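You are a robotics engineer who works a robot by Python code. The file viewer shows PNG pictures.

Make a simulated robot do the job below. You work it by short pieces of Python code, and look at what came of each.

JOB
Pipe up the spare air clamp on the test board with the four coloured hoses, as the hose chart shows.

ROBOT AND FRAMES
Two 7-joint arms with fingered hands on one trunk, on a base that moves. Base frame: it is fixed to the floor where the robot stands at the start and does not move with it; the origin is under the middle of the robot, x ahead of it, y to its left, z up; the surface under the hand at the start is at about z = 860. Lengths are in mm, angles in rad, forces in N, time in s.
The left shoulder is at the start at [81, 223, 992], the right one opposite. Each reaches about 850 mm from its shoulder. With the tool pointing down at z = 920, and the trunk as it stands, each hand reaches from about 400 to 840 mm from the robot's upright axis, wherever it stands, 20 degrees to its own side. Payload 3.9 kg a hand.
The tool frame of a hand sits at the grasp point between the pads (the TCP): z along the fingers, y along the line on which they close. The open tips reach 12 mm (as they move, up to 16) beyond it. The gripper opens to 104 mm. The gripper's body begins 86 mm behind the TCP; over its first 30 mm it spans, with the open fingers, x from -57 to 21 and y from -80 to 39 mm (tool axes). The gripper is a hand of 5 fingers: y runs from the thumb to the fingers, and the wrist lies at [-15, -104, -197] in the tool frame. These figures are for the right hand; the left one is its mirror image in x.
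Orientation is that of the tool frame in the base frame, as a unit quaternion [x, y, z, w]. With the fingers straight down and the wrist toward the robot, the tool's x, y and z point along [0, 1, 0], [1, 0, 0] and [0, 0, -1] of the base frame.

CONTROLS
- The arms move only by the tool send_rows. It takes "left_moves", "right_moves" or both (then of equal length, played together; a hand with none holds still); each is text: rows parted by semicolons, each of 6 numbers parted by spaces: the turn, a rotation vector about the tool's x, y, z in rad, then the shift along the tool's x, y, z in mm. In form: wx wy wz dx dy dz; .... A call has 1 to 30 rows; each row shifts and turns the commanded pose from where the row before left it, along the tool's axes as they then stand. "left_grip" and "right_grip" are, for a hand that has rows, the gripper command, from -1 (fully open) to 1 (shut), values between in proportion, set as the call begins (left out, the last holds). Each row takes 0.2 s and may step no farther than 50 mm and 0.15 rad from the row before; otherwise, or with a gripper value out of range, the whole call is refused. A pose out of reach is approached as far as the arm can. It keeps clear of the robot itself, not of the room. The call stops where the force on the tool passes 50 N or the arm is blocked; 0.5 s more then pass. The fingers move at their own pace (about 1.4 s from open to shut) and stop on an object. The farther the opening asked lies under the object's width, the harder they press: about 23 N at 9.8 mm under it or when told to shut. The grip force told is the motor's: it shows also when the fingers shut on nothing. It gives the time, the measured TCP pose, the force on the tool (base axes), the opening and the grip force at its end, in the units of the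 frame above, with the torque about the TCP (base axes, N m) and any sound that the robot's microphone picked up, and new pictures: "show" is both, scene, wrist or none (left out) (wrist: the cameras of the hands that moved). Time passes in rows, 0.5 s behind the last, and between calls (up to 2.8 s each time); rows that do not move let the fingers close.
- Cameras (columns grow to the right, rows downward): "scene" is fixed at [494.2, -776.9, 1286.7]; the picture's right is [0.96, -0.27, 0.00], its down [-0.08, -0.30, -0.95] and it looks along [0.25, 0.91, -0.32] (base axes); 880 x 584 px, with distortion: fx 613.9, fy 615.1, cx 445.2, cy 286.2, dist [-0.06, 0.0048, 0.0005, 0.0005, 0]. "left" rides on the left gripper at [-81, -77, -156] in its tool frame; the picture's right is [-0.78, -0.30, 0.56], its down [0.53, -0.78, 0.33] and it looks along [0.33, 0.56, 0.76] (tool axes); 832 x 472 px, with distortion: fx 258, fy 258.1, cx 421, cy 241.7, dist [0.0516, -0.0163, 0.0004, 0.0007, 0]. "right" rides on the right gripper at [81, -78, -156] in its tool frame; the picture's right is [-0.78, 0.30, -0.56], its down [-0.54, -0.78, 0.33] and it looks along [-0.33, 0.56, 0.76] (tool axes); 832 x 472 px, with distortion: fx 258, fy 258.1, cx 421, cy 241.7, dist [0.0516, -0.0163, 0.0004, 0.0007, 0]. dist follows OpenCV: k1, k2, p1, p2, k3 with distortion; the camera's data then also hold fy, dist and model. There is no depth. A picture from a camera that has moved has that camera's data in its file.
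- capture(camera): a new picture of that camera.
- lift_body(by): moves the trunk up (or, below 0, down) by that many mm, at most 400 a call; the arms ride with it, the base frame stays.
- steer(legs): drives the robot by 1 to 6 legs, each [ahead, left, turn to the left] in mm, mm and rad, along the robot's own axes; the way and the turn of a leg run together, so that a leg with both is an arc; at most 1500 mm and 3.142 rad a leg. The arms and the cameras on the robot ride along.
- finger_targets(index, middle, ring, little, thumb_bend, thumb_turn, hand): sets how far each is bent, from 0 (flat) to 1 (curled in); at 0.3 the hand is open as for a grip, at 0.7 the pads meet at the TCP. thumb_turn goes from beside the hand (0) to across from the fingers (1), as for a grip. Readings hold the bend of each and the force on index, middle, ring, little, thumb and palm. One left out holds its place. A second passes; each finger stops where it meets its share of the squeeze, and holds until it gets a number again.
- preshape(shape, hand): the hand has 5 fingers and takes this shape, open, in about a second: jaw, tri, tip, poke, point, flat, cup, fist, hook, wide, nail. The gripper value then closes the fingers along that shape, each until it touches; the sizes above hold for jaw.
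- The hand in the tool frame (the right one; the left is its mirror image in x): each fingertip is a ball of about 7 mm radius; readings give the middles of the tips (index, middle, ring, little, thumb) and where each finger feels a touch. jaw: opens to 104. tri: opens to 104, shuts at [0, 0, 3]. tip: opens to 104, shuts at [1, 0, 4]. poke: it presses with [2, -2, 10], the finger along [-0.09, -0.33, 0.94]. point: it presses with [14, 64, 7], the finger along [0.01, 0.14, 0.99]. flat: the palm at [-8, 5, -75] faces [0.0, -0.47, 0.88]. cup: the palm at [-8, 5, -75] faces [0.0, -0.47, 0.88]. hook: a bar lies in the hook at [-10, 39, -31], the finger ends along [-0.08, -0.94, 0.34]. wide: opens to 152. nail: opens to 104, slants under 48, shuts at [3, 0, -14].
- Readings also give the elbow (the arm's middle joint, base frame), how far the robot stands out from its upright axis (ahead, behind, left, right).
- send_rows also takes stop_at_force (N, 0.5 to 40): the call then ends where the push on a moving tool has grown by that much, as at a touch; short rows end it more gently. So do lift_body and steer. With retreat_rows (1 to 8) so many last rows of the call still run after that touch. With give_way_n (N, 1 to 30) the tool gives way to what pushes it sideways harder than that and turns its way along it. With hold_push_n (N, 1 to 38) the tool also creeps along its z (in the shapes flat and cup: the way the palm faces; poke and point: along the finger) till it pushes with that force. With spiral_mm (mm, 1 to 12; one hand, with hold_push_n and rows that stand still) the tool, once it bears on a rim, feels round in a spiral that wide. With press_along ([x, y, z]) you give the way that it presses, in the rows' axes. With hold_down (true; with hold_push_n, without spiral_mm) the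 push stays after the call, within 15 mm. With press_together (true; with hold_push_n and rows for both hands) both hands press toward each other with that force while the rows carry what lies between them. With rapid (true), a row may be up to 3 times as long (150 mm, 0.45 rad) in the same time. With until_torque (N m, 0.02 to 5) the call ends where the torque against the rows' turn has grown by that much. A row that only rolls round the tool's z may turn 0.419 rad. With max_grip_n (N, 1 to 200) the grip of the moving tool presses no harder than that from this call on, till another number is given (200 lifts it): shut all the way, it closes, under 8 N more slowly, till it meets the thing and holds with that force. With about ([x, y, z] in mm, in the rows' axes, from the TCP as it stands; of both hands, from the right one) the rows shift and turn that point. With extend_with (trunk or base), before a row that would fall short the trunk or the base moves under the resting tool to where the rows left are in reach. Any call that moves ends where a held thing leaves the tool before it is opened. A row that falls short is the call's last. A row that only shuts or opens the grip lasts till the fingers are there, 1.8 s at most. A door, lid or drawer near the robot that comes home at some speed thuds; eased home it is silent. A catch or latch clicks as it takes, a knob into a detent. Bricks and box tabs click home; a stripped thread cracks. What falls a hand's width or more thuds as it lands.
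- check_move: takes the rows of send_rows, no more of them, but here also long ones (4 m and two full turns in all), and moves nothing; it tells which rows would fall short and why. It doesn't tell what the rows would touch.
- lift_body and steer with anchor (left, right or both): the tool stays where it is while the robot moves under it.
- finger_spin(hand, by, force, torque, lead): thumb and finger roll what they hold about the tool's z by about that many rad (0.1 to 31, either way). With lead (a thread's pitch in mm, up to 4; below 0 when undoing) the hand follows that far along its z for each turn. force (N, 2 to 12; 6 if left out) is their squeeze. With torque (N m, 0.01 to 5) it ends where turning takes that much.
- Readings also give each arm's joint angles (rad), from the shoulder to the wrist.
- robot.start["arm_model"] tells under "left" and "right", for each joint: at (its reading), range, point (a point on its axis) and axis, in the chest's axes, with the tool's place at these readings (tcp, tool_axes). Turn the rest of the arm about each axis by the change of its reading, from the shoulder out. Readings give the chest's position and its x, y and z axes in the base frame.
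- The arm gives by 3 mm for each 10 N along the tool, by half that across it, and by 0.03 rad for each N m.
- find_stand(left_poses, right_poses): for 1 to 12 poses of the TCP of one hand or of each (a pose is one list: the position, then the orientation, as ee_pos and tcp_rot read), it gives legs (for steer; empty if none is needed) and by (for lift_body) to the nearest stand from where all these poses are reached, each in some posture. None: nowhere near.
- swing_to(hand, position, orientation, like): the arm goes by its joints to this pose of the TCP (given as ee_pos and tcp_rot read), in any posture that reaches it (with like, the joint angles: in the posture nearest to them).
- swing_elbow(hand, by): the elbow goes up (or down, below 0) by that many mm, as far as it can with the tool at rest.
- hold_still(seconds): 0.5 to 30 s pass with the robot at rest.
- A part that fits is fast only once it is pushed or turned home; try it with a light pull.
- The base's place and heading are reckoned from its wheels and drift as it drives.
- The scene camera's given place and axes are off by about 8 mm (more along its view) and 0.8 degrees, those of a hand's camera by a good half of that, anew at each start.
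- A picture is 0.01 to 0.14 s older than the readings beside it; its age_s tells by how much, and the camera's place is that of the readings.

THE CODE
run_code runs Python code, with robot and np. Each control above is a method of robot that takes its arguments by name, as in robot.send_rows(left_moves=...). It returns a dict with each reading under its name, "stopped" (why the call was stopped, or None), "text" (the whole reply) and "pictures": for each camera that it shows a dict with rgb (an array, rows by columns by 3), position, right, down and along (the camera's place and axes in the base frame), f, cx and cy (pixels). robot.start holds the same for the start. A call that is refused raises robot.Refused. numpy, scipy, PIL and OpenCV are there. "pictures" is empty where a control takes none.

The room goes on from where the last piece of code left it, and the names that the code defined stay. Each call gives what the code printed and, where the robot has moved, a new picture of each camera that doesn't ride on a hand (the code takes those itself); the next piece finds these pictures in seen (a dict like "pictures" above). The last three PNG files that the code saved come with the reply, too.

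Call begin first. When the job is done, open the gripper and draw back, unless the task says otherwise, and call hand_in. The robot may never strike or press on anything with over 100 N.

Request:
begin()

```text
The code runs in /workdir/runs/start0.
time: 0.0
left_ee_pos: [484.9, 344.8, 1182.8]
left_tcp_rot: [0.707, 0.707, -0.001, 0.0]
left_force: [0.0, 0.5, 0.2]
left_wrist_torque: [-0.03, -0.04, 0.02]
left_gripper_width: 103.9
left_grip_force: 0.0
left_shape: jaw
left_bend: [0.3, 0.3, 0.3, 0.3, 0.3, 0.97]
left_finger forces: [0.0, 0.0, 0.1, 0.0, 0.0, 0.0]
left_fingertips: [[-5.8, 58.3, 3.0], [10.3, 59.1, 3.6], [28.0, 60.6, -0.1], [43.9, 57.5, -19.0], [-0.1, -59.3, 2.4]]
left_joint angles: [2.449, 0.894, -1.103, 1.4, 1.475, -2.012, 0.482]
left_elbow: [253.6, 465.2, 1130.1]
right_ee_pos: [587.2, -142.6, 1172.9]
right_tcp_rot: [0.708, 0.707, -0.001, -0.001]
right_force: [0.1, -0.8, -0.5]
right_wrist_torque: [-0.03, -0.04, -0.02]
right_gripper_width: 103.6
right_grip_force: 0.0
right_shape: jaw
right_bend: [0.3, 0.3, 0.3, 0.3, 0.3, 0.97]
right_finger forces: [0.0, 0.0, 0.0, 0.1, 0.0, 0.0]
right_fingertips: [[6.4, 57.6, 3.0], [-11.0, 58.7, 4.3], [-28.1, 59.1, -0.3], [-43.4, 57.0, -18.1], [0.5, -58.6, 2.3]]
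right_joint angles: [2.423, 0.4, -1.258, 1.126, -1.74, 1.817, -2.442]
right_elbow: [330.6, -334.6, 1171.1]
trunk travel left (down, up): [-125.0, 266.0]
robot x, y, heading: [4.0, 2.7, -0.001]
stands out: [663.0, 439.0, 542.0, 409.0]
chest position: [44.1, 0.4, 1002.6]
chest axes: [[0.9679, -0.0002, -0.2513], [0.0, 1.0, -0.001], [0.2513, 0.0009, 0.9679]]
at 0 s; pictures: scene
```

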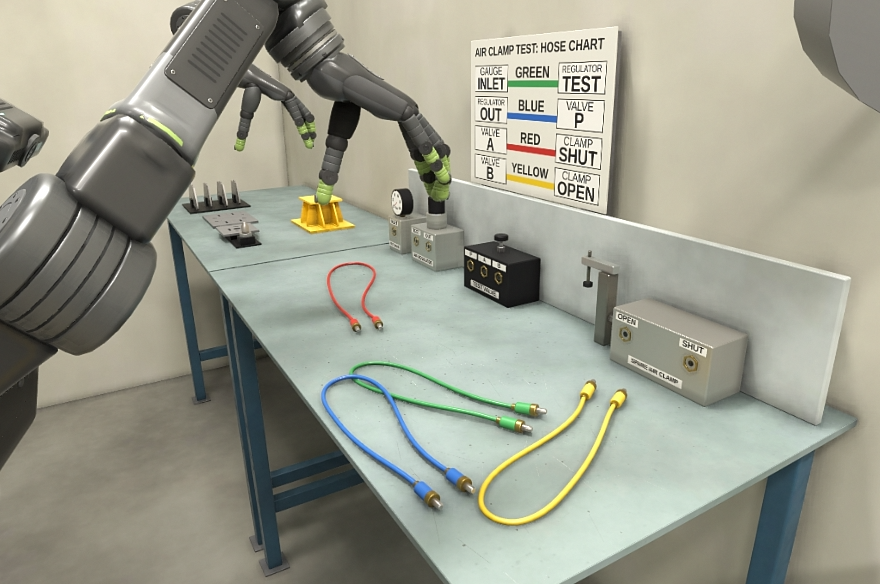

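```python
import cv2, json
from PIL import Image
def save(p,name,scale=1):
    im=Image.fromarray(p['rgb'])
    if scale!=1: im=im.resize((int(im.width*scale),int(im.height*scale)),Image.LANCZOS)
    im.save(name)
print(robot.start.keys())
print({k:v for k,v in robot.start['pictures']['scene'].items() if k!='rgb'})
print(robot.start['arm_model'])
L=robot.capture(camera='left'); R=robot.capture(camera='right')
print(L['text'])
print({k:v for k,v in L['pictures']['left'].items() if k!='rgb'})
save(L['pictures']['left'],'l.png',1.5);save(R['pictures']['right'],'r.png',1.5)
save(robot.start['pictures']['scene'],'s.png',2)
```

```text
dict_keys(['stopped', 'text', 'time', 'left_ee_pos', 'left_tcp_rot', 'left_force', 'left_wrist_torque', 'left_gripper_width', 'left_grip_force', 'left_shape', 'left_bend', 'left_finger forces', 'left_fingertips', 'left_joint angles', 'left_elbow', 'right_ee_pos', 'right_tcp_rot', 'right_force', 'right_wrist_torque', 'right_gripper_width', 'right_grip_force', 'right_shape', 'right_bend', 'right_finger forces', 'right_fingertips', 'right_joint angles', 'right_elbow', 'trunk travel left (down, up)', 'robot x, y, heading', 'stands out', 'chest position', 'chest axes', 'pictures', 'arm_model'])
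{'position': array([ 494.2, -776.9, 1286.7]), 'right': array([ 0.9634, -0.2682,  0.    ]), 'down': array([-0.0845, -0.3036, -0.9491]), 'along': array([ 0.2545,  0.9143, -0.3151]), 'f': 613.9, 'cx': 445.2, 'cy': 286.2, 'fy': 615.1, 'dist': array([-0.06  ,  0.0048,  0.0005,  0.0005,  0.    ]), 'model': 'radial', 'age_s': 0.02}
{'left': {'at': [2.44782, 0.89413, -1.1027, 1.4001, 1.47445, -2.01271, 0.48171], 'range': [[-1.15192, 2.96706], [-0.40143, 2.56563], [-2.56563, 2.56563], [0.03491, 2.51327], [-2.86234, 2.86234], [-2.00713, 2.00713], [-3.00197, 3.00197]], 'point': [[37.3, 152.6, 0.3], [37.3, 222.1, 0.4], [76.5, 298.7, 47.9], [169.9, 466.2, 175.1], [193.2, 442.9, 268.3], [226.5, 356.7, 452.0], [269.7, 356.8, 417.8]], 'axis': [[0.0002, -1.0, -0.0009], [-0.7705, -0.0008, 0.6374], [-0.399, -0.7793, -0.4832], [0.9119, -0.2821, -0.2981], [-0.1623, 0.4191, -0.8933], [-0.2874, -0.8862, -0.3635], [-0.7838, -0.0005, 0.621]], 'slides': [False, False, False, False, False, False, False], 'tcp': [377.4, 341.9, 287.5], 'tool_axes': [[-0.0004, 1.0, 0.0003], [0.9677, 0.0003, 0.2522], [0.2522, 0.0004, -0.9677]]}, 'right': {'at': [2.42339, 0.39968, -1.25803, 1.12626, -1.74009, 1.81724, -2.44137], 'range': [[-1.15192, 2.96706], [-0.40143, 2.56563], [-2.56563, 2.56563], [0.03491, 2.51327], [-2.86234, 2.86234], [-2.00713, 2.00713], [-3.00197, 3.00197]], 'point': [[37.4, -154.5, 0.0], [37.4, -224.0, 0.0], [96.8, -262.3, 68.2], [235.6, -334.1, 237.2], [272.6, -288.4, 316.6], [328.0, -160.2, 467.6], [371.1, -160.2, 433.4]], 'axis': [[0.0002, -1.0, -0.0009], [0.7546, 0.0008, -0.6562], [0.6045, -0.3897, 0.6948], [-0.7965, -0.284, 0.5337], [0.2695, 0.6234, 0.734], [-0.3993, 0.7659, -0.5039], [0.7841, 0.0005, -0.6206]], 'slides': [False, False, False, False, False, False, False], 'tcp': [478.9, -145.0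, 303.1], 'tool_axes': [[0.0008, 1.0, 0.0018], [0.9675, -0.0013, 0.2527], [0.2527, 0.0016, -0.9675]]}}
taken
{'position': array([ 408.4,  263.8, 1338.5]), 'right': array([-0.2942, -0.7773, -0.5561]), 'down': array([-0.7788,  0.5323, -0.3319]), 'along': array([ 0.554 ,  0.3354, -0.762 ]), 'f': 258.0, 'cx': 421.0, 'cy': 241.7, 'fy': 258.1, 'dist': array([ 0.0516, -0.0163,  0.0004,  0.0007,  0.    ]), 'model': 'radial', 'age_s': 0.041}
at 0 s; pictures: l.png, r.png, s.png
```

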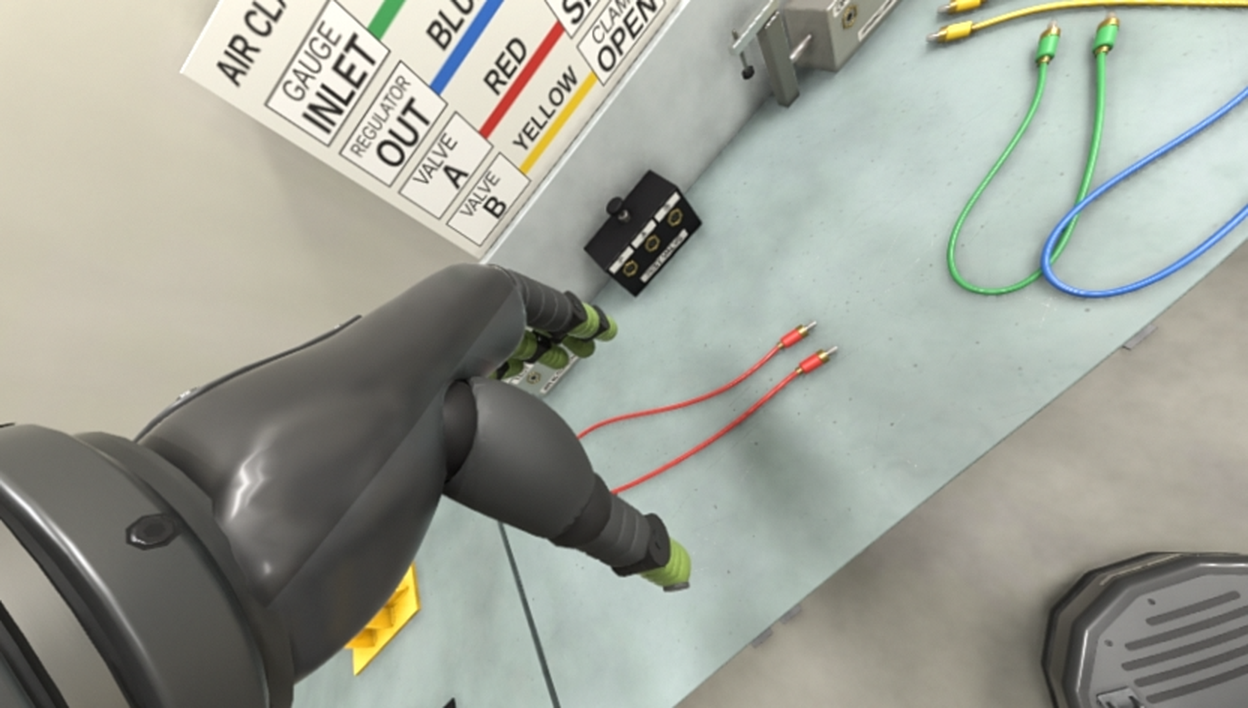

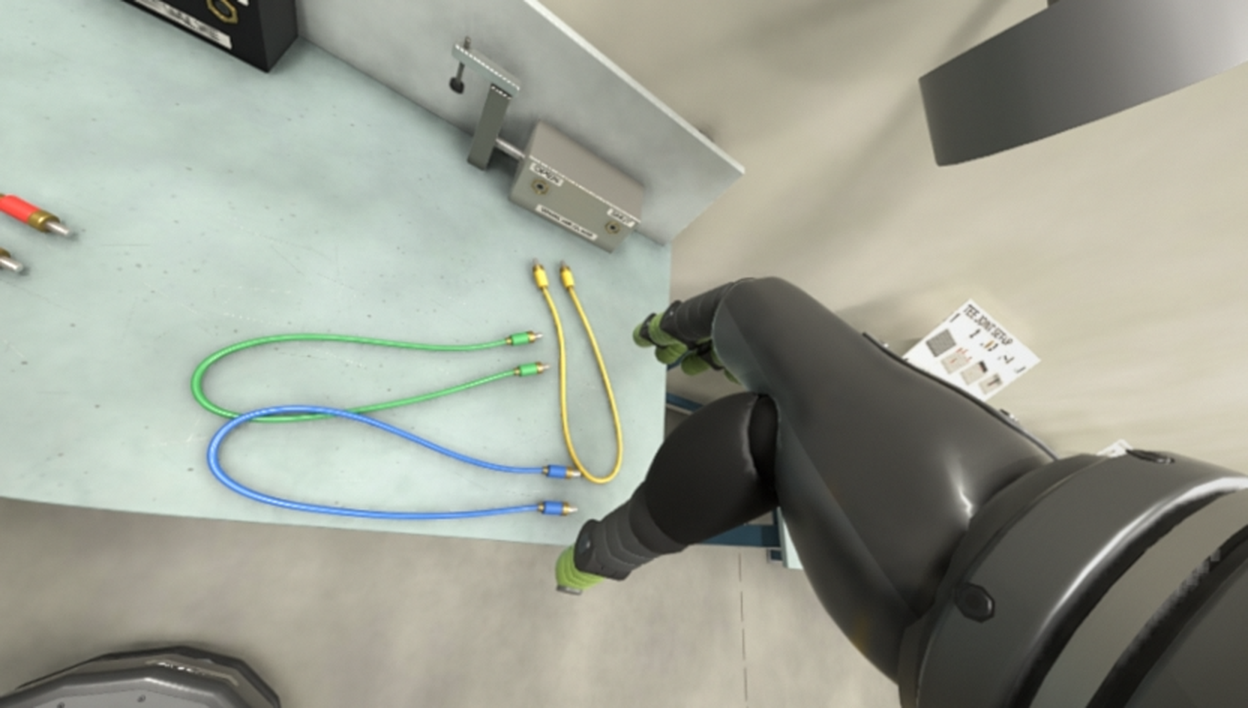

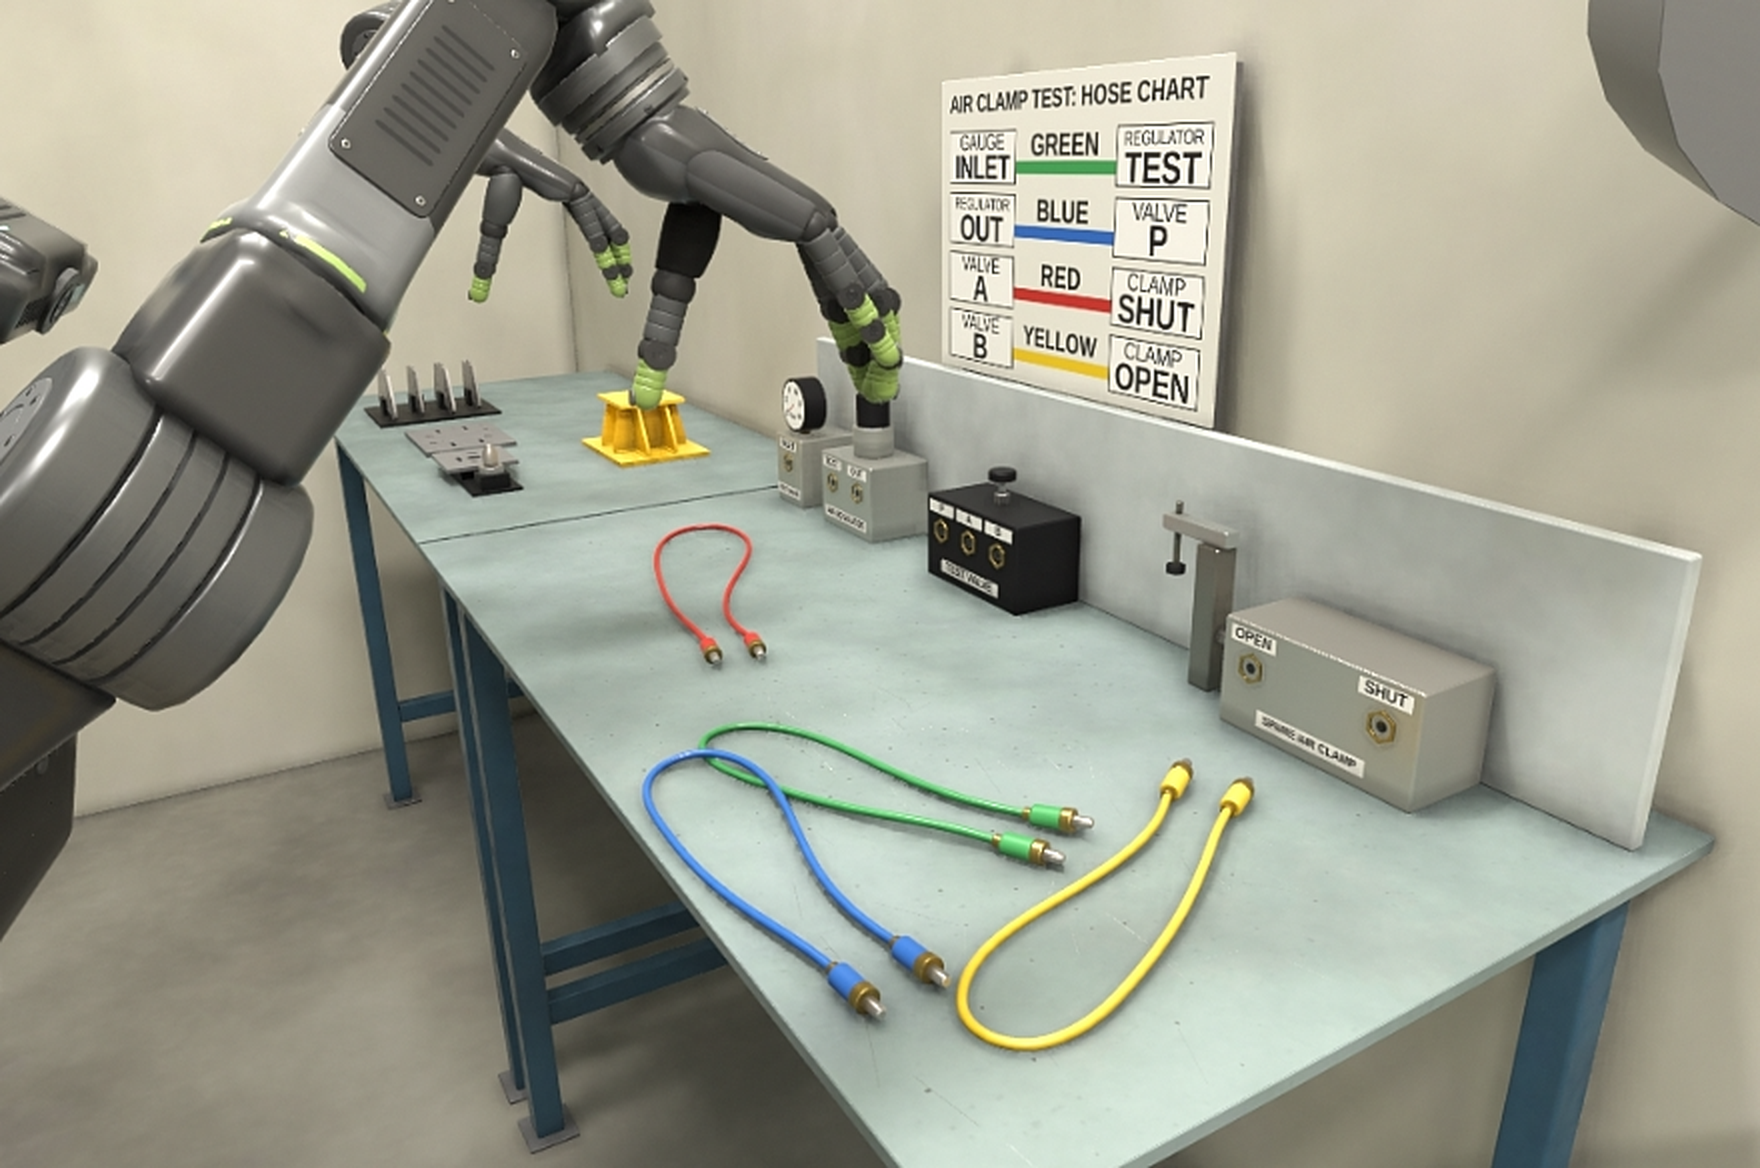

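```python
from scipy.spatial.transform import Rotation as Rot
np.set_printoptions(precision=2,suppress=True,linewidth=160)
def KD(p):
    return np.array([[p['f'],0,p['cx']],[0,p['fy'],p['cy']],[0,0,1.]]),np.array(p['dist'],float)
def Rcam(p):
    M=np.array([p['right'],p['down'],p['along']],float).T
    u,s,vt=np.linalg.svd(M); return u@vt
def ray(p,u,v):
    K,D=KD(p)
    n=cv2.undistortPointsIter(np.array([[[u,v]]],float),K,D,None,None,(3,50,1e-9))[0,0]
    d=Rcam(p)@np.array([n[0],n[1],1]); return np.array(p['position'],float),d/np.linalg.norm(d)
def onz(p,u,v,z):
    o,d=ray(p,u,v); return o+d*(z-o[2])/d[2]
def onplane(p,u,v,P,n):
    o,d=ray(p,u,v); return o+d*((np.array(P)-o)@n)/(d@n)
def proj(p,X):
    K,D=KD(p); Xc=(np.atleast_2d(X)-p['position'])@Rcam(p)
    return cv2.projectPoints(Xc.astype(float),np.zeros(3),np.zeros(3),K,D)[0][:,0,:]
def tri(obs):
    A=np.zeros((3,3));b=np.zeros(3);rs=[]
    for p,u,v in obs:
        o,d=ray(p,u,v);M=np.eye(3)-np.outer(d,d);A+=M;b+=M@o;rs.append((o,M))
    X=np.linalg.solve(A,b); return X,[round(float(np.linalg.norm(M@(X-o))),1) for o,M in rs]
S0=robot.start['pictures']['scene'];L0=L['pictures']['left'];R0=R['pictures']['right']
def crop(p,u,v,w,h=None,sc=4,name=None):
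    h=h or w
    im=Image.fromarray(p['rgb']).crop((int(u-w//2),int(v-h//2),int(u-w//2)+w,int(v-h//2)+h)).resize((w*sc,h*sc),Image.BICUBIC)
    if name: im.save(name)
    return im
for n,(s,r) in dict(SHUT=((1381,727),(613,228)),OPEN=((1250,668),(540,187)),B=((996,555),(222,8)),y1=((1177,781),(541,277)),y2=((1237,795),(567,277)),g1=((1046,817),(523,338)),g2=((1017,848),(530,370)),b1=((910,952),(558,472)),b2=((848,982),(553,508))).items():
    print(n,tri([(S0,s[0]/2,s[1]/2),(R0,r[0]/1.5,r[1]/1.5)]), onz(S0,s[0]/2,s[1]/2,868))
for n,(s,l) in dict(P=((941,531),(630,268)),A=((968,543),(652,242)),B=((996,555),(675,217)),OPEN=((1250,668),(850,17)),OUT=((857,490),(535,378)),r1=((750,640),(793,337)),r2=((708,645),(812,362))).items():
    print(n,tri([(S0,s[0]/2,s[1]/2),(L0,l[0]/1.5,l[1]/1.5)]))
for n,s in dict(c1=(1410,810),c2=(1220,720),v1=(1017,613),v2=(930,574),r1=(868,543),r2=(823,520),g1=(805,507),g2=(779,495),e1=(420,543),e2=(880,1160),e3=(1714,838),bd=(1635,848),red=(700,527),bl=(680,755),gr=(720,735),ye=(1020,1045)).items(): print(n,onz(S0,s[0]/2,s[1]/2,860))
```

```text
SHUT (array([1017.71, -134.51,  916.1 ]), [8.4, 8.4]) [1102.35  -38.95  868.  ]
OPEN (array([986.19, -15.58, 915.3 ]), [9.0, 9.0]) [1065.97   96.28  868.  ]
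B (array([897.58, 311.44, 914.02]), [10.1, 10.1]) [964.13 465.98 868.  ]
y1 (array([889.84, -85.01, 868.94]), [9.2, 9.2]) [903.46 -74.55 868.  ]
y2 (array([ 919.12, -116.73,  869.63]), [9.3, 9.3]) [ 934.25 -105.04  868.  ]
g1 (array([ 782.69, -107.08,  871.54]), [6.5, 6.5]) [793.14 -96.43 868.  ]
g2 (array([ 750.04, -135.76,  869.64]), [7.4, 7.4]) [ 759.77 -128.47  868.  ]
b1 (array([ 651.13, -225.35,  872.59]), [8.1, 8.1]) [ 661.62 -216.47  868.  ]
b2 (array([ 612.48, -238.03,  870.18]), [8.1, 8.1]) [ 621.62 -233.33  868.  ]
P (array([872.09, 393.1 , 921.1 ]), [3.9, 3.9])
A (array([884.88, 342.61, 922.32]), [3.3, 3.3])
B (array([896.43, 293.77, 922.97]), [4.0, 4.0])
OPEN (array([981.53, -28.94, 924.69]), [4.1, 4.1])
OUT (array([840.13, 653.41, 896.02]), [12.8, 12.8])
r1 (array([644.54, 254.06, 876.34]), [5.3, 5.3])
r2 (array([605.48, 253.16, 875.92]), [6.0, 6.0])
c1 [1048.84 -146.1   860.  ]
c2 [995.08  23.25 860.  ]
v1 [926.64 302.77 860.  ]
v2 [879.26 444.14 860.  ]
r1 [842.87 574.93 860.  ]
r2 [812.99 686.43 860.  ]
g1 [803.73 753.5  860.  ]
g2 [782.2  823.61 860.  ]
e1 [324.66 720.72 860.  ]
e2 [ 607.28 -352.8   860.  ]
e3 [1225.37 -240.15  860.  ]
bd [1161.92 -234.    860.  ]
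red [658.74 696.93 860.  ]
bl [565.54  78.75 860.  ]
gr [600.01 105.31 860.  ]
ye [ 696.82 -297.02  860.  ]
at 0 s; pictures: none, as the robot has not moved
```

```python
ST={'r':robot.start}
def upd(r):
    if 'left_ee_pos' in r: ST['r']=r
    return r
def pose(h,r=None):
    r=r or ST['r']; return np.array(r[h+'_ee_pos'],float),Rot.from_quat(r[h+'_tcp_rot']).as_matrix()
def brief(r,h):
    p,Rm=pose(h,r)
    print(h,'t',r['time'],'stop',r['stopped'],'p',p,'x',Rm[:,0].round(3),'z',Rm[:,2].round(3),'F',r[h+'_force'],'T',r[h+'_wrist_torque'],'w',r[h+'_gripper_width'],'gf',r[h+'_grip_force'])
    for k in r:
        if 'sound' in k or 'heard' in k or 'micro' in k: print('  ',k,r[k])
def mkrows(p0,R0,wps,step=30,ast=0.12,nmin=1):
    rows=[];p=p0.copy();Rm=R0.copy()
    for p1,R1 in wps:
        p1=np.array(p1,float); R1=Rm if R1 is None else R1
        rv=Rot.from_matrix(Rm.T@R1).as_rotvec()
        n=max(nmin,int(np.ceil(max(np.linalg.norm(p1-p)/step,np.linalg.norm(rv)/ast)-1e-9)))
        d=(p1-p)/n
        for i in range(n):
            rows.append(np.r_[rv/n,Rm.T@d]); Rm=Rm@Rot.from_rotvec(rv/n).as_matrix(); p=p+d
    return rows
def txt(rows): return '; '.join(' '.join('%.5f'%v for v in r) for r in rows)
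def path(h,wps,step=30,ast=0.12,grip=None,quiet=False,tail=0,**kw):
    p0,R0=pose(h); rows=mkrows(p0,R0,wps,step,ast)+[np.zeros(6)]*tail
    for i in range(0,len(rows),30):
        a={h+'_moves':txt(rows[i:i+30])}
        if grip is not None: a[h+'_grip']=grip
        r=upd(robot.send_rows(**a,**kw))
        if r['stopped']: break
    if not quiet or r['stopped']: brief(r,h)
    return r
def mv(h,p=None,Rm=None,**kw):
    if p is None: p=pose(h)[0]
    return path(h,[(p,Rm)],**kw)
def rel(h,d,**kw): return mv(h,pose(h)[0]+np.array(d,float),None,**kw)
def chk(h,wps):
    p0,R0=pose(h); rows=mkrows(p0,R0,wps,150,0.4)
    r=robot.check_move(**{h+'_moves':txt(rows)}); print(r['text']); return r
def grip(h,g,**kw):
    r=upd(robot.send_rows(**{h+'_moves':'0 0 0 0 0 0',h+'_grip':g},**kw)); return r
def cap(c): return robot.capture(camera=c)['pictures'][c]
def fing(r,h): print('  tips',r[h+'_fingertips'],'bend',r[h+'_bend'],'ff',r[h+'_finger forces'],'w',r[h+'_gripper_width'])
for sh in ['tri','tip','nail','jaw']:
    r=upd(robot.preshape(shape=sh,hand='right')); print(sh); fing(r,'right')
    r=grip('right',0.35); fing(r,'right')
    r=grip('right',0.65); fing(r,'right')
    if sh=='tri': save(cap('right'),'r.png',1.5); crop(cap('scene'),380,130,260,260,3,'s.png')
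    if sh=='tip': crop(cap('scene'),380,130,260,260,3,'s2.png')
print(r['text'])
```

```text
tri
  tips [[8.6, 57.9, 2.2], [-9.1, 58.6, 4.5], [-25.0, -8.3, -50.9], [-36.8, -8.4, -54.5], [0.5, -58.6, 2.3]] bend [0.31, 0.3, 0.92, 0.92, 0.3, 0.97] ff [0.0, 0.0, 0.0, 0.1, 0.0, 0.0] w 102.0
  tips [[8.9, 23.7, 3.9], [-9.9, 23.6, 4.2], [-25.1, -7.6, -55.2], [-36.5, -8.0, -62.9], [0.2, -25.2, 3.3]] bend [0.57, 0.57, 0.95, 0.96, 0.56, 1.0] ff [0.0, 0.1, 0.0, 0.0, 0.1, 0.0] w 34.8
  tips [[7.6, 16.4, 4.1], [-8.8, 15.8, 4.4], [-25.1, -7.6, -55.2], [-35.8, -7.3, -61.9], [0.2, -17.2, 3.4]] bend [0.63, 0.63, 0.95, 0.96, 0.64, 1.0] ff [0.0, 0.0, 0.0, 0.1, 0.0, 0.0] w 15.6
tip
  tips [[2.7, 57.7, 2.4], [-9.1, -4.0, -44.4], [-25.1, -7.6, -55.2], [-35.8, -7.3, -61.9], [0.3, -57.8, 1.8]] bend [0.31, 0.91, 0.95, 0.96, 0.35, 0.98] ff [0.0, 0.0, 0.0, 0.0, 0.0, 0.0] w 91.6
  tips [[0.0, 23.7, 3.6], [-9.6, -3.7, -46.7], [-25.1, -6.8, -56.3], [-36.9, -8.7, -61.7], [-0.1, -23.9, 3.6]] bend [0.57, 0.93, 0.95, 0.96, 0.58, 1.0] ff [0.0, 0.0, 0.0, 0.0, 0.0, 0.0] w 30.4
  tips [[1.1, 14.0, 3.3], [-8.8, -4.2, -48.4], [-25.1, -6.8, -56.3], [-35.8, -8.1, -62.3], [-0.2, -16.1, 1.6]] bend [0.65, 0.93, 0.95, 0.97, 0.62, 1.0] ff [0.1, 0.1, 0.0, 0.1, 0.0, 0.0] w 19.5
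nail
  tips [[-0.5, 56.4, 3.3], [-9.1, -2.4, -47.7], [-24.8, -6.5, -55.1], [-35.8, -8.1, -62.3], [0.9, -57.2, 2.0]] bend [0.31, 0.93, 0.95, 0.96, 0.33, 0.98] ff [0.1, 0.0, 0.0, 0.0, 0.0, 0.0] w 97.9
  tips [[1.4, 22.8, -14.0], [-9.1, -2.7, -46.5], [-24.8, -6.5, -55.1], [-36.7, -8.1, -62.2], [1.9, -24.6, -14.8]] bend [0.7, 0.93, 0.95, 0.96, 0.49, 1.0] ff [0.0, 0.1, 0.1, 0.1, 0.1, 0.0] w 32.7
  tips [[3.6, 15.9, -13.7], [-9.1, -2.7, -46.5], [-24.8, -7.1, -55.0], [-35.5, -6.7, -62.0], [1.7, -16.5, -15.0]] bend [0.73, 0.93, 0.95, 0.96, 0.5, 1.0] ff [0.0, 0.1, 0.1, 0.1, 0.1, 0.0] w 18.2
jaw
  tips [[4.7, 56.4, 3.1], [-9.5, 54.2, 3.9], [-28.2, 51.2, 2.0], [-41.7, 46.8, -14.0], [2.2, -57.0, 2.3]] bend [0.32, 0.34, 0.36, 0.41, 0.36, 0.98] ff [0.0, 0.1, 0.0, 0.0, 0.1, 0.0] w 92.1
  tips [[6.5, 23.7, 4.7], [-10.6, 24.7, 3.3], [-27.0, 25.2, -0.2], [-41.9, 25.8, -11.7], [0.6, -24.9, 2.3]] bend [0.57, 0.57, 0.57, 0.57, 0.57, 1.0] ff [0.1, 0.1, 0.1, 0.0, 0.0, 0.0] w 34.2
  tips [[6.1, 16.0, 4.3], [-11.3, 15.6, 4.2], [-27.0, 16.0, 0.1], [-43.4, 18.7, -11.5], [-0.2, -16.7, 3.6]] bend [0.63, 0.63, 0.63, 0.63, 0.64, 1.0] ff [0.0, 0.0, 0.1, 0.1, 0.0, 0.0] w 16.2
time: 18.4
left_ee_pos: [484.7, 344.7, 1183.0]
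left_tcp_rot: [0.707, 0.707, -0.001, 0.0]
left_force: [-0.8, 0.1, -0.6]
left_mean force: [-0.06, 0.19, 0.06]
left_wrist_torque: [0.0, -0.01, -0.02]
left_gripper_width: 103.9
left_grip_force: 0.0
left_shape: jaw
left_bend: [0.3, 0.3, 0.3, 0.3, 0.3, 0.97]
left_finger forces: [0.0, 0.1, 0.0, 0.1, 0.1, 0.1]
left_fingertips: [[-5.8, 58.3, 3.0], [10.3, 59.1, 3.6], [28.0, 60.6, -0.1], [43.9, 57.5, -19.0], [-0.1, -59.3, 2.4]]
left_joint angles: [2.449, 0.894, -1.101, 1.398, 1.475, -2.014, 0.482]
left_elbow: [253.6, 465.2, 1130.1]
right_ee_pos: [586.0, -143.8, 1175.1]
right_tcp_rot: [0.708, 0.707, -0.002, -0.001]
right_force: [0.5, -0.3, 0.5]
right_mean force: [0.03, 0.04, -0.05]
right_wrist_torque: [0.01, -0.02, -0.03]
right_gripper_width: 16.2
right_grip_force: 0.1
right_shape: jaw
right_bend: [0.63, 0.63, 0.63, 0.63, 0.64, 1.0]
right_finger forces: [0.0, 0.0, 0.1, 0.1, 0.0, 0.0]
right_fingertips: [[6.1, 16.0, 4.3], [-11.3, 15.6, 4.2], [-27.0, 16.0, 0.1], [-43.4, 18.7, -11.5], [-0.2, -16.7, 3.6]]
right_joint angles: [2.426, 0.403, -1.257, 1.129, -1.738, 1.822, -2.442]
right_elbow: [331.1, -335.4, 1174.8]
right joints allow a turn about the tool's z of: [1.222, -0.524]
trunk travel left (down, up): [-125.0, 266.0]
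robot x, y, heading: [4.0, 2.7, -0.001]
stands out: [641.0, 439.0, 542.0, 410.0]
chest position: [44.1, 0.3, 1002.6]
chest axes: [[0.9679, -0.0002, -0.2512], [0.0, 1.0, -0.0009], [0.2512, 0.0009, 0.9679]]
at 18 s; pictures: scene, r.png, s.png, s2.png
```

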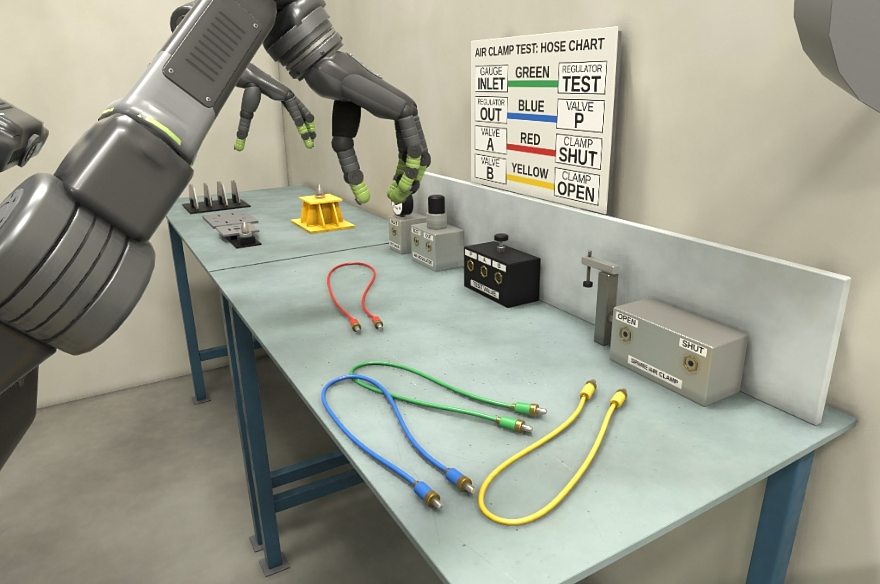

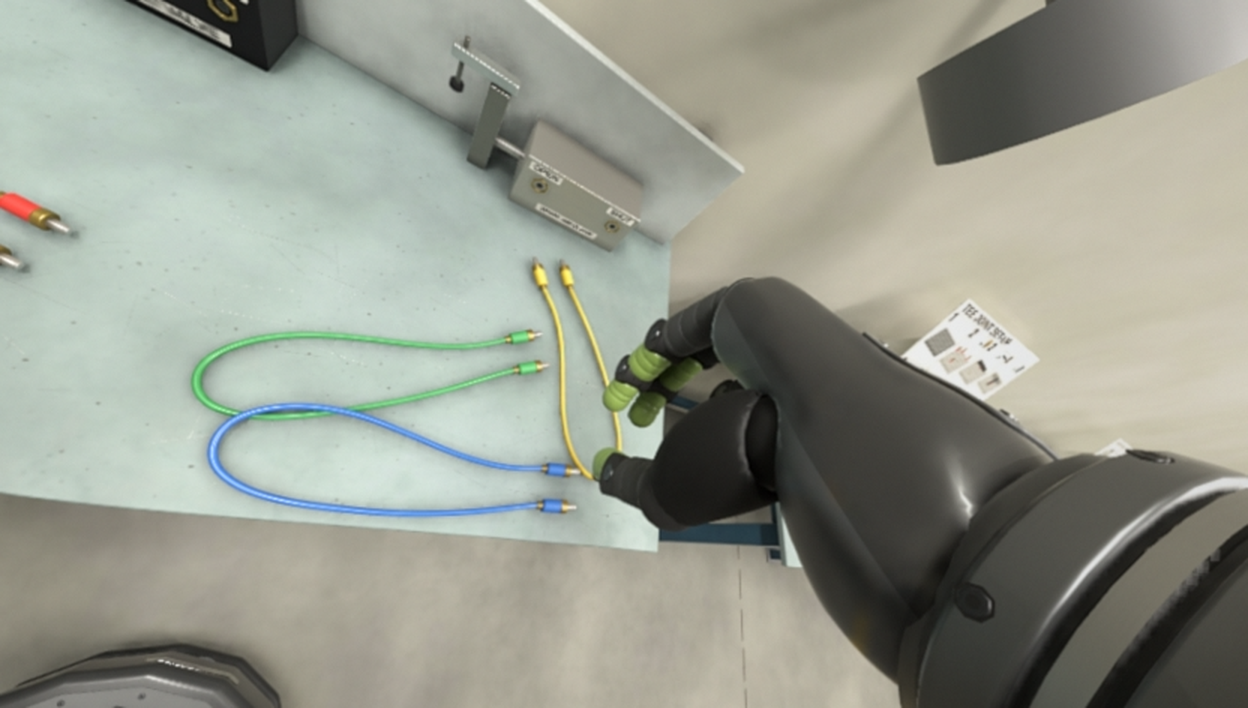

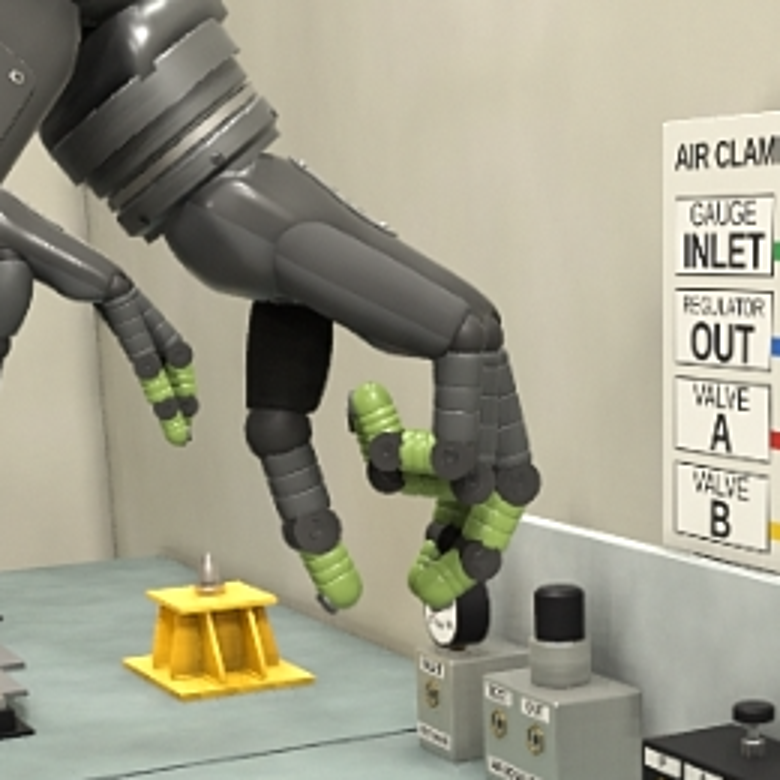

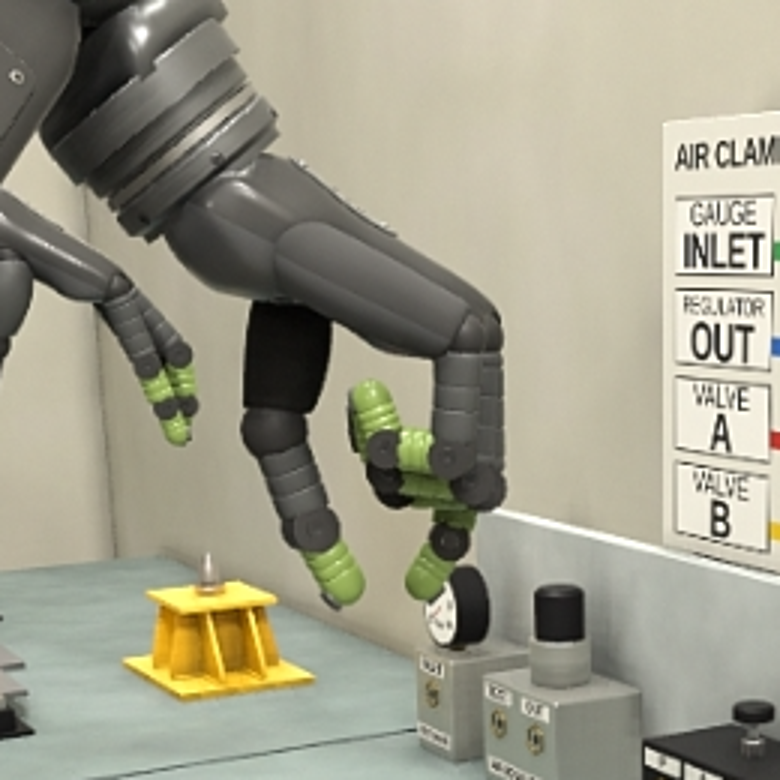

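```python
from scipy.optimize import least_squares
AM=robot.start['arm_model']
def chest(r=None):
    r=r or ST['r']; C=np.array(r['chest axes'],float).T
    u,s,vt=np.linalg.svd(C); return np.array(r['chest position'],float),u@vt
def rodr(a,t):
    K=np.array([[0,-a[2],a[1]],[a[2],0,-a[0]],[-a[1],a[0],0]]); return np.eye(3)+np.sin(t)*K+(1-np.cos(t))*K@K
AMn={h:dict(ax=[np.array(a)/np.linalg.norm(a) for a in AM[h]['axis']],pt=np.array(AM[h]['point']),at=np.array(AM[h]['at']),rg=np.array(AM[h]['range']),tcp=np.array(AM[h]['tcp']),T=Rot.from_matrix(np.array(AM[h]['tool_axes']).T).as_matrix()) for h in AM}
def fk(h,q,ch=None,full=False):
    m=AMn[h]; c,C=ch or chest(); Rm=C.copy(); t=c.copy(); pts=[];axs=[]
    for i in range(7):
        pts.append(Rm@m['pt'][i]+t); axs.append(Rm@m['ax'][i])
        Ri=rodr(m['ax'][i],q[i]-m['at'][i]); t=t+Rm@(m['pt'][i]-Ri@m['pt'][i]); Rm=Rm@Ri
    if full: return Rm@m['tcp']+t,Rm@m['T'],np.array(pts),np.array(axs)
    return Rm@m['tcp']+t,Rm@m['T']
def ik(h,p,Rm,q0,ch=None,it=60,center=0.0):
    ch=ch or chest(); rg=AMn[h]['rg']; q=np.clip(np.array(q0,float),rg[:,0],rg[:,1]); mid=rg.mean(1);half=(rg[:,1]-rg[:,0])/2
    for k in range(it):
        P,Q,pts,axs=fk(h,q,ch,True)
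        e=np.r_[(p-P)/300,cv2.Rodrigues(Rm@Q.T)[0].ravel()]
        J=np.vstack([np.cross(axs,P-pts).T/300,axs.T])
        Jp=J.T@np.linalg.inv(J@J.T+1e-3*np.eye(6)); dq=Jp@e
        if center and k<it-8:
            s=(q-mid)/half; dq+=(np.eye(7)-Jp@J)@(-center*s**5)
        dq*=min(1,0.4/(np.abs(dq).max()+1e-9)); q=np.clip(q+dq,rg[:,0],rg[:,1])
        if not center and np.linalg.norm(e)<1e-4: break
    P,Q,pts,axs=fk(h,q,ch,True)
    err=np.linalg.norm(np.r_[(p-P)/300,cv2.Rodrigues(Rm@Q.T)[0].ravel()])
    return q,err,np.minimum(q-rg[:,0],rg[:,1]-q).min(),pts
print(fk('right',ST['r']['right_joint angles']),pose('right'))
def Rg(h,yaw,tilt=0,roll=0):
    # tool pose with the plug (index side) pointing along heading yaw (deg); tilt leans fingers forward; roll about plug axis
    a=np.radians(yaw); f=np.array([np.cos(a),np.sin(a),0]); z=np.array([0,0,-1.]); x=f if h=='right' else -f
    M=np.array([x,np.cross(z,x),z]).T
    l=np.array([-f[1],f[0],0])
    return rodr(f,np.radians(roll))@rodr(l,-np.radians(tilt))@M
rng=np.random.default_rng(0)
def best(h,p,Rm,ch=None,n=10):
    rg=AMn[h]['rg']; out=[]
    for i in range(n):
        q0=ST['r'][h+'_joint angles'] if i==0 else rng.uniform(rg[:,0],rg[:,1])
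        q,e,m,pts=ik(h,np.array(p,float),Rm,q0,ch,center=0.5)
        if e<5e-3: out.append((m,q,pts))
    out.sort(key=lambda t:-t[0]); return out
import time;t0=time.time()
for h,sg in(('right',-1),('left',1)):
  if h=='left': continue
  for tilt in (0,20,40):
    for P in ([500,-300],[650,-300],[500,0],[650,0],[750,-150],[600,200]):
        s=''
        for yaw in (-60,-30,0,30,60,90,120):
            o=best(h,P+[920],Rg(h,yaw,tilt),n=5); s+=' %5s'%('%.2f'%o[0][0] if o else '-')
        print(h,tilt,P,s)
print(time.time()-t0)
print(tri([(S0,795,10),(R0,920/1.5,78/1.5)]),tri([(S0,815,70),(R0,938/1.5,165/1.5)]))
```

```text
(array([ 582.06, -146.  , 1176.85]), array([[ 0.,  1.,  0.],
       [ 1., -0., -0.],
       [-0.,  0., -1.]])) (array([ 586. , -143.8, 1175.1]), array([[ 0.,  1., -0.],
       [ 1., -0., -0.],
       [-0., -0., -1.]]))
right 0 [500, -300]      -  0.00  0.07  0.15  0.36  0.42  0.04
right 0 [650, -300]      -  0.02  0.15  0.33  0.53  0.64  0.70
right 0 [500, 0]      -     -  0.08  0.23  0.38  0.54  0.58
right 0 [650, 0]      -     -     -  0.20  0.43  0.61  0.71
right 0 [750, -150]      -     -     -     -  0.59  0.50     -
right 0 [600, 200]      -     -     -     -     -  0.03  0.19
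right 20 [500, -300]      -  0.06  0.11  0.25  0.31  0.49  0.18
right 20 [650, -300]      -  0.10  0.27  0.48  0.74  0.42  0.57
right 20 [500, 0]      -  0.01  0.19  0.34  0.49  0.46  0.61
right 20 [650, 0]      -     -  0.15  0.41  0.65  0.80  0.75
right 20 [750, -150]      -     -  0.31  0.56  0.82  0.49  0.15
right 20 [600, 200]      -     -     -     -  0.09  0.28  0.33
right 40 [500, -300]   0.00  0.08  0.11  0.10  0.25  0.50  0.55
right 40 [650, -300]      -  0.16  0.33  0.57  0.78  0.34  0.39
right 40 [500, 0]      -  0.02  0.22  0.37  0.27  0.36  0.65
right 40 [650, 0]      -     -  0.25  0.52  0.65  0.96  0.21
right 40 [750, -150]      -     -  0.42  0.66  0.86  0.87     -
right 40 [600, 200]      -     -     -     -  0.28  0.47  0.43
11.077471494674683
(array([ 987.74, -254.63, 1320.69]), [38.7, 38.7]) (array([ 959.64, -320.77, 1282.31]), [19.8, 19.8])
at 18 s; pictures: none, as the robot has not moved
```

```python
CH=[chest()]
r=upd(robot.preshape(shape='tri',hand='right')); r=upd(robot.preshape(shape='tri',hand='left'))
for b in (80,80,80,-240):
    r=upd(robot.lift_body(by=b)); CH.append(chest())
    print(r['stopped'],r['chest position'],r['chest axes'][0],r['trunk travel left (down, up)'],r['stands out'],r['right_ee_pos'],r['left_ee_pos'])
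    if b==80: sc=cap('scene')
save(sc,'s.png',1.2)
```

```text
None [9.6, 1.9, 1086.5] [0.9916, -0.0001, -0.1292] [-205.0, 186.0] [664.0, 413.0, 529.0, 391.0] [588.8, -142.6, 1252.4] [487.2, 344.4, 1261.2]
None [-15.5, 1.9, 1169.5] [0.999, -0.0001, -0.044] [-285.0, 106.0] [663.0, 375.0, 518.0, 375.0] [587.6, -144.4, 1332.6] [487.3, 344.9, 1341.0]
None [-26.9, 0.9, 1249.9] [1.0, 0.0, -0.0054] [-365.0, 26.0] [663.0, 322.0, 510.0, 363.0] [587.4, -144.1, 1412.8] [485.5, 344.4, 1422.2]
None [43.7, 0.4, 1001.5] [0.9682, -0.0002, -0.2504] [-125.0, 266.0] [660.0, 439.0, 542.0, 411.0] [584.5, -143.9, 1175.8] [483.2, 345.2, 1184.5]
at 29 s; pictures: scene, s.png
```

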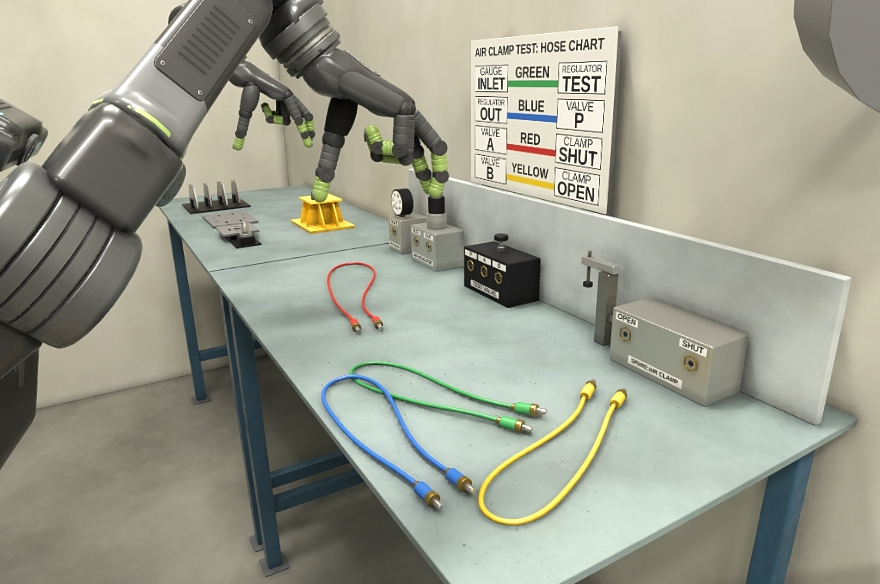

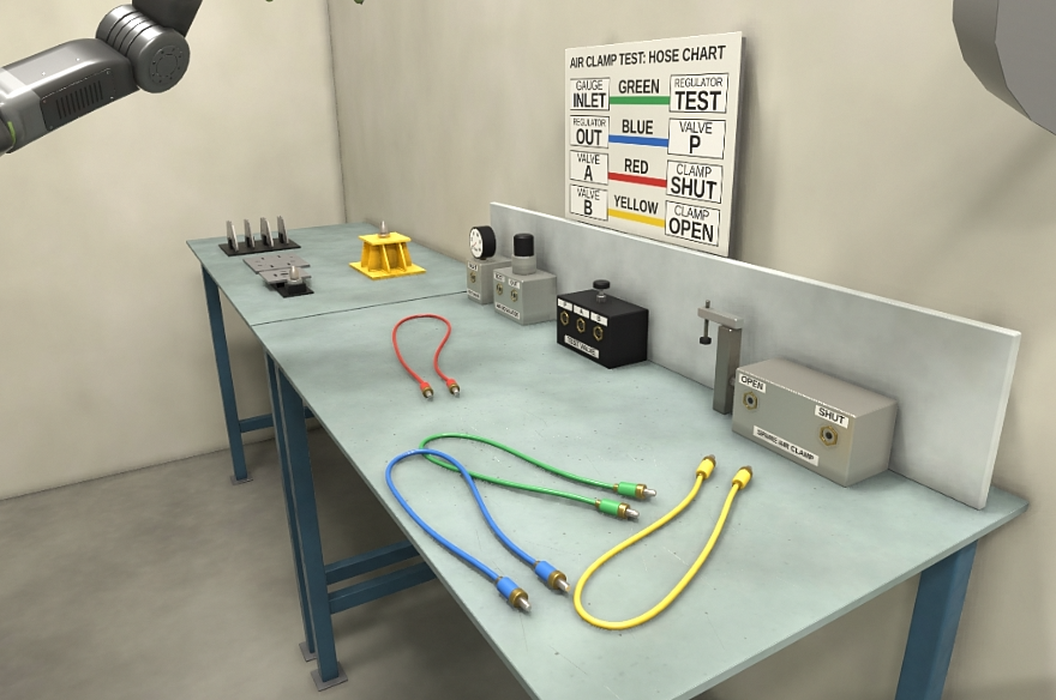

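```python
VIEWS=[]
def view(h):
    p=cap(h); r=ST['r']; p=dict(p); p['h']=h; p['tcp'],p['R']=pose(h); p['odo']=r['robot x, y, heading']; VIEWS.append(p); return p
def mont(ims,name,cols=2):
    ims=[Image.fromarray(i['rgb']) if isinstance(i,dict) else i for i in ims]
    w=max(i.width for i in ims);hh=max(i.height for i in ims); rows=(len(ims)+cols-1)//cols
    M=Image.new('RGB',(w*cols,hh*rows))
    for k,i in enumerate(ims): M.paste(i,((k%cols)*w,(k//cols)*hh))
    M.save(name)
h='right'
for P,yaw,tilt,roll in [((650,-150,1070),90,0,0),((660,-200,960),100,0,0),((700,-130,990),65,15,0),((760,-130,980),40,35,0),((780,-100,1000),35,55,0),((720,0,1050),60,40,10)]:
    r=mv(h,P,Rg(h,yaw,tilt,roll),grip=0.3,tail=2); view(h)
    print('   target',P,r[h+'_joint angles'],r[h+'_elbow'])
mont(VIEWS,'m.png')
```

```text
right t 30.5 stop None p [ 651.6 -149.8 1068.2] x [ 0.  1. -0.] z [-0. -0. -1.] F [0.1, -0.7, -0.1] T [0.02, 0.01, 0.01] w 33.4 gf 0.0
   target (650, -150, 1070) [2.253, 0.463, -1.381, 1.211, -1.785, 1.59, -2.412] [351.6, -348.1, 1121.9]
right t 32.7 stop None p [ 659.8 -199.8  959.9] x [-0.18  0.98  0.  ] z [-0.01  0.   -1.  ] F [-0.1, -0.2, 0.5] T [-0.02, -0.01, 0.01] w 36.3 gf 0.1
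   target (660, -200, 960) [2.042, 0.686, -1.382, 1.414, -1.792, 1.374, -2.58] [341.5, -411.8, 1053.0]
right t 34.4 stop None p [ 699.6 -128.8  989. ] x [0.41 0.87 0.26] z [ 0.11  0.24 -0.96] F [0.1, 0.7, 0.1] T [0.04, 0.0, -0.01] w 36.3 gf 0.0
   target (700, -130, 990) [2.087, 0.452, -1.405, 1.267, -1.976, 1.478, -1.824] [374.8, -347.4, 1074.6]
right t 36.1 stop None p [ 760.7 -130.3  980.3] x [0.62 0.53 0.57] z [ 0.44  0.37 -0.82] F [-0.1, 0.5, -0.3] T [0.0, -0.01, 0.0] w 36.3 gf 0.0
   target (760, -130, 980) [2.011, 0.407, -1.419, 1.218, -2.218, 1.382, -1.262] [383.7, -334.2, 1052.8]
right t 37.8 stop None p [ 777.8  -98.  1000.3] x [0.47 0.33 0.82] z [ 0.67  0.47 -0.58] F [0.1, 0.5, -0.6] T [0.0, 0.02, -0.02] w 36.3 gf 0.0
   target (780, -100, 1000) [1.941, 0.414, -1.401, 1.332, -2.471, 1.257, -0.859] [387.2, -337.4, 1033.3]
right t 39.5 stop None p [ 723.3   -3.4 1050.3] x [0.48 0.61 0.63] z [ 0.2   0.62 -0.75] F [-0.2, 0.9, -0.5] T [-0.01, -0.03, 0.0] w 36.3 gf 0.0
   target (720, 0, 1050) [2.079, 0.243, -1.267, 1.068, -1.937, 1.332, -1.489] [392.3, -283.0, 1080.4]
at 39 s; pictures: scene, m.png
```

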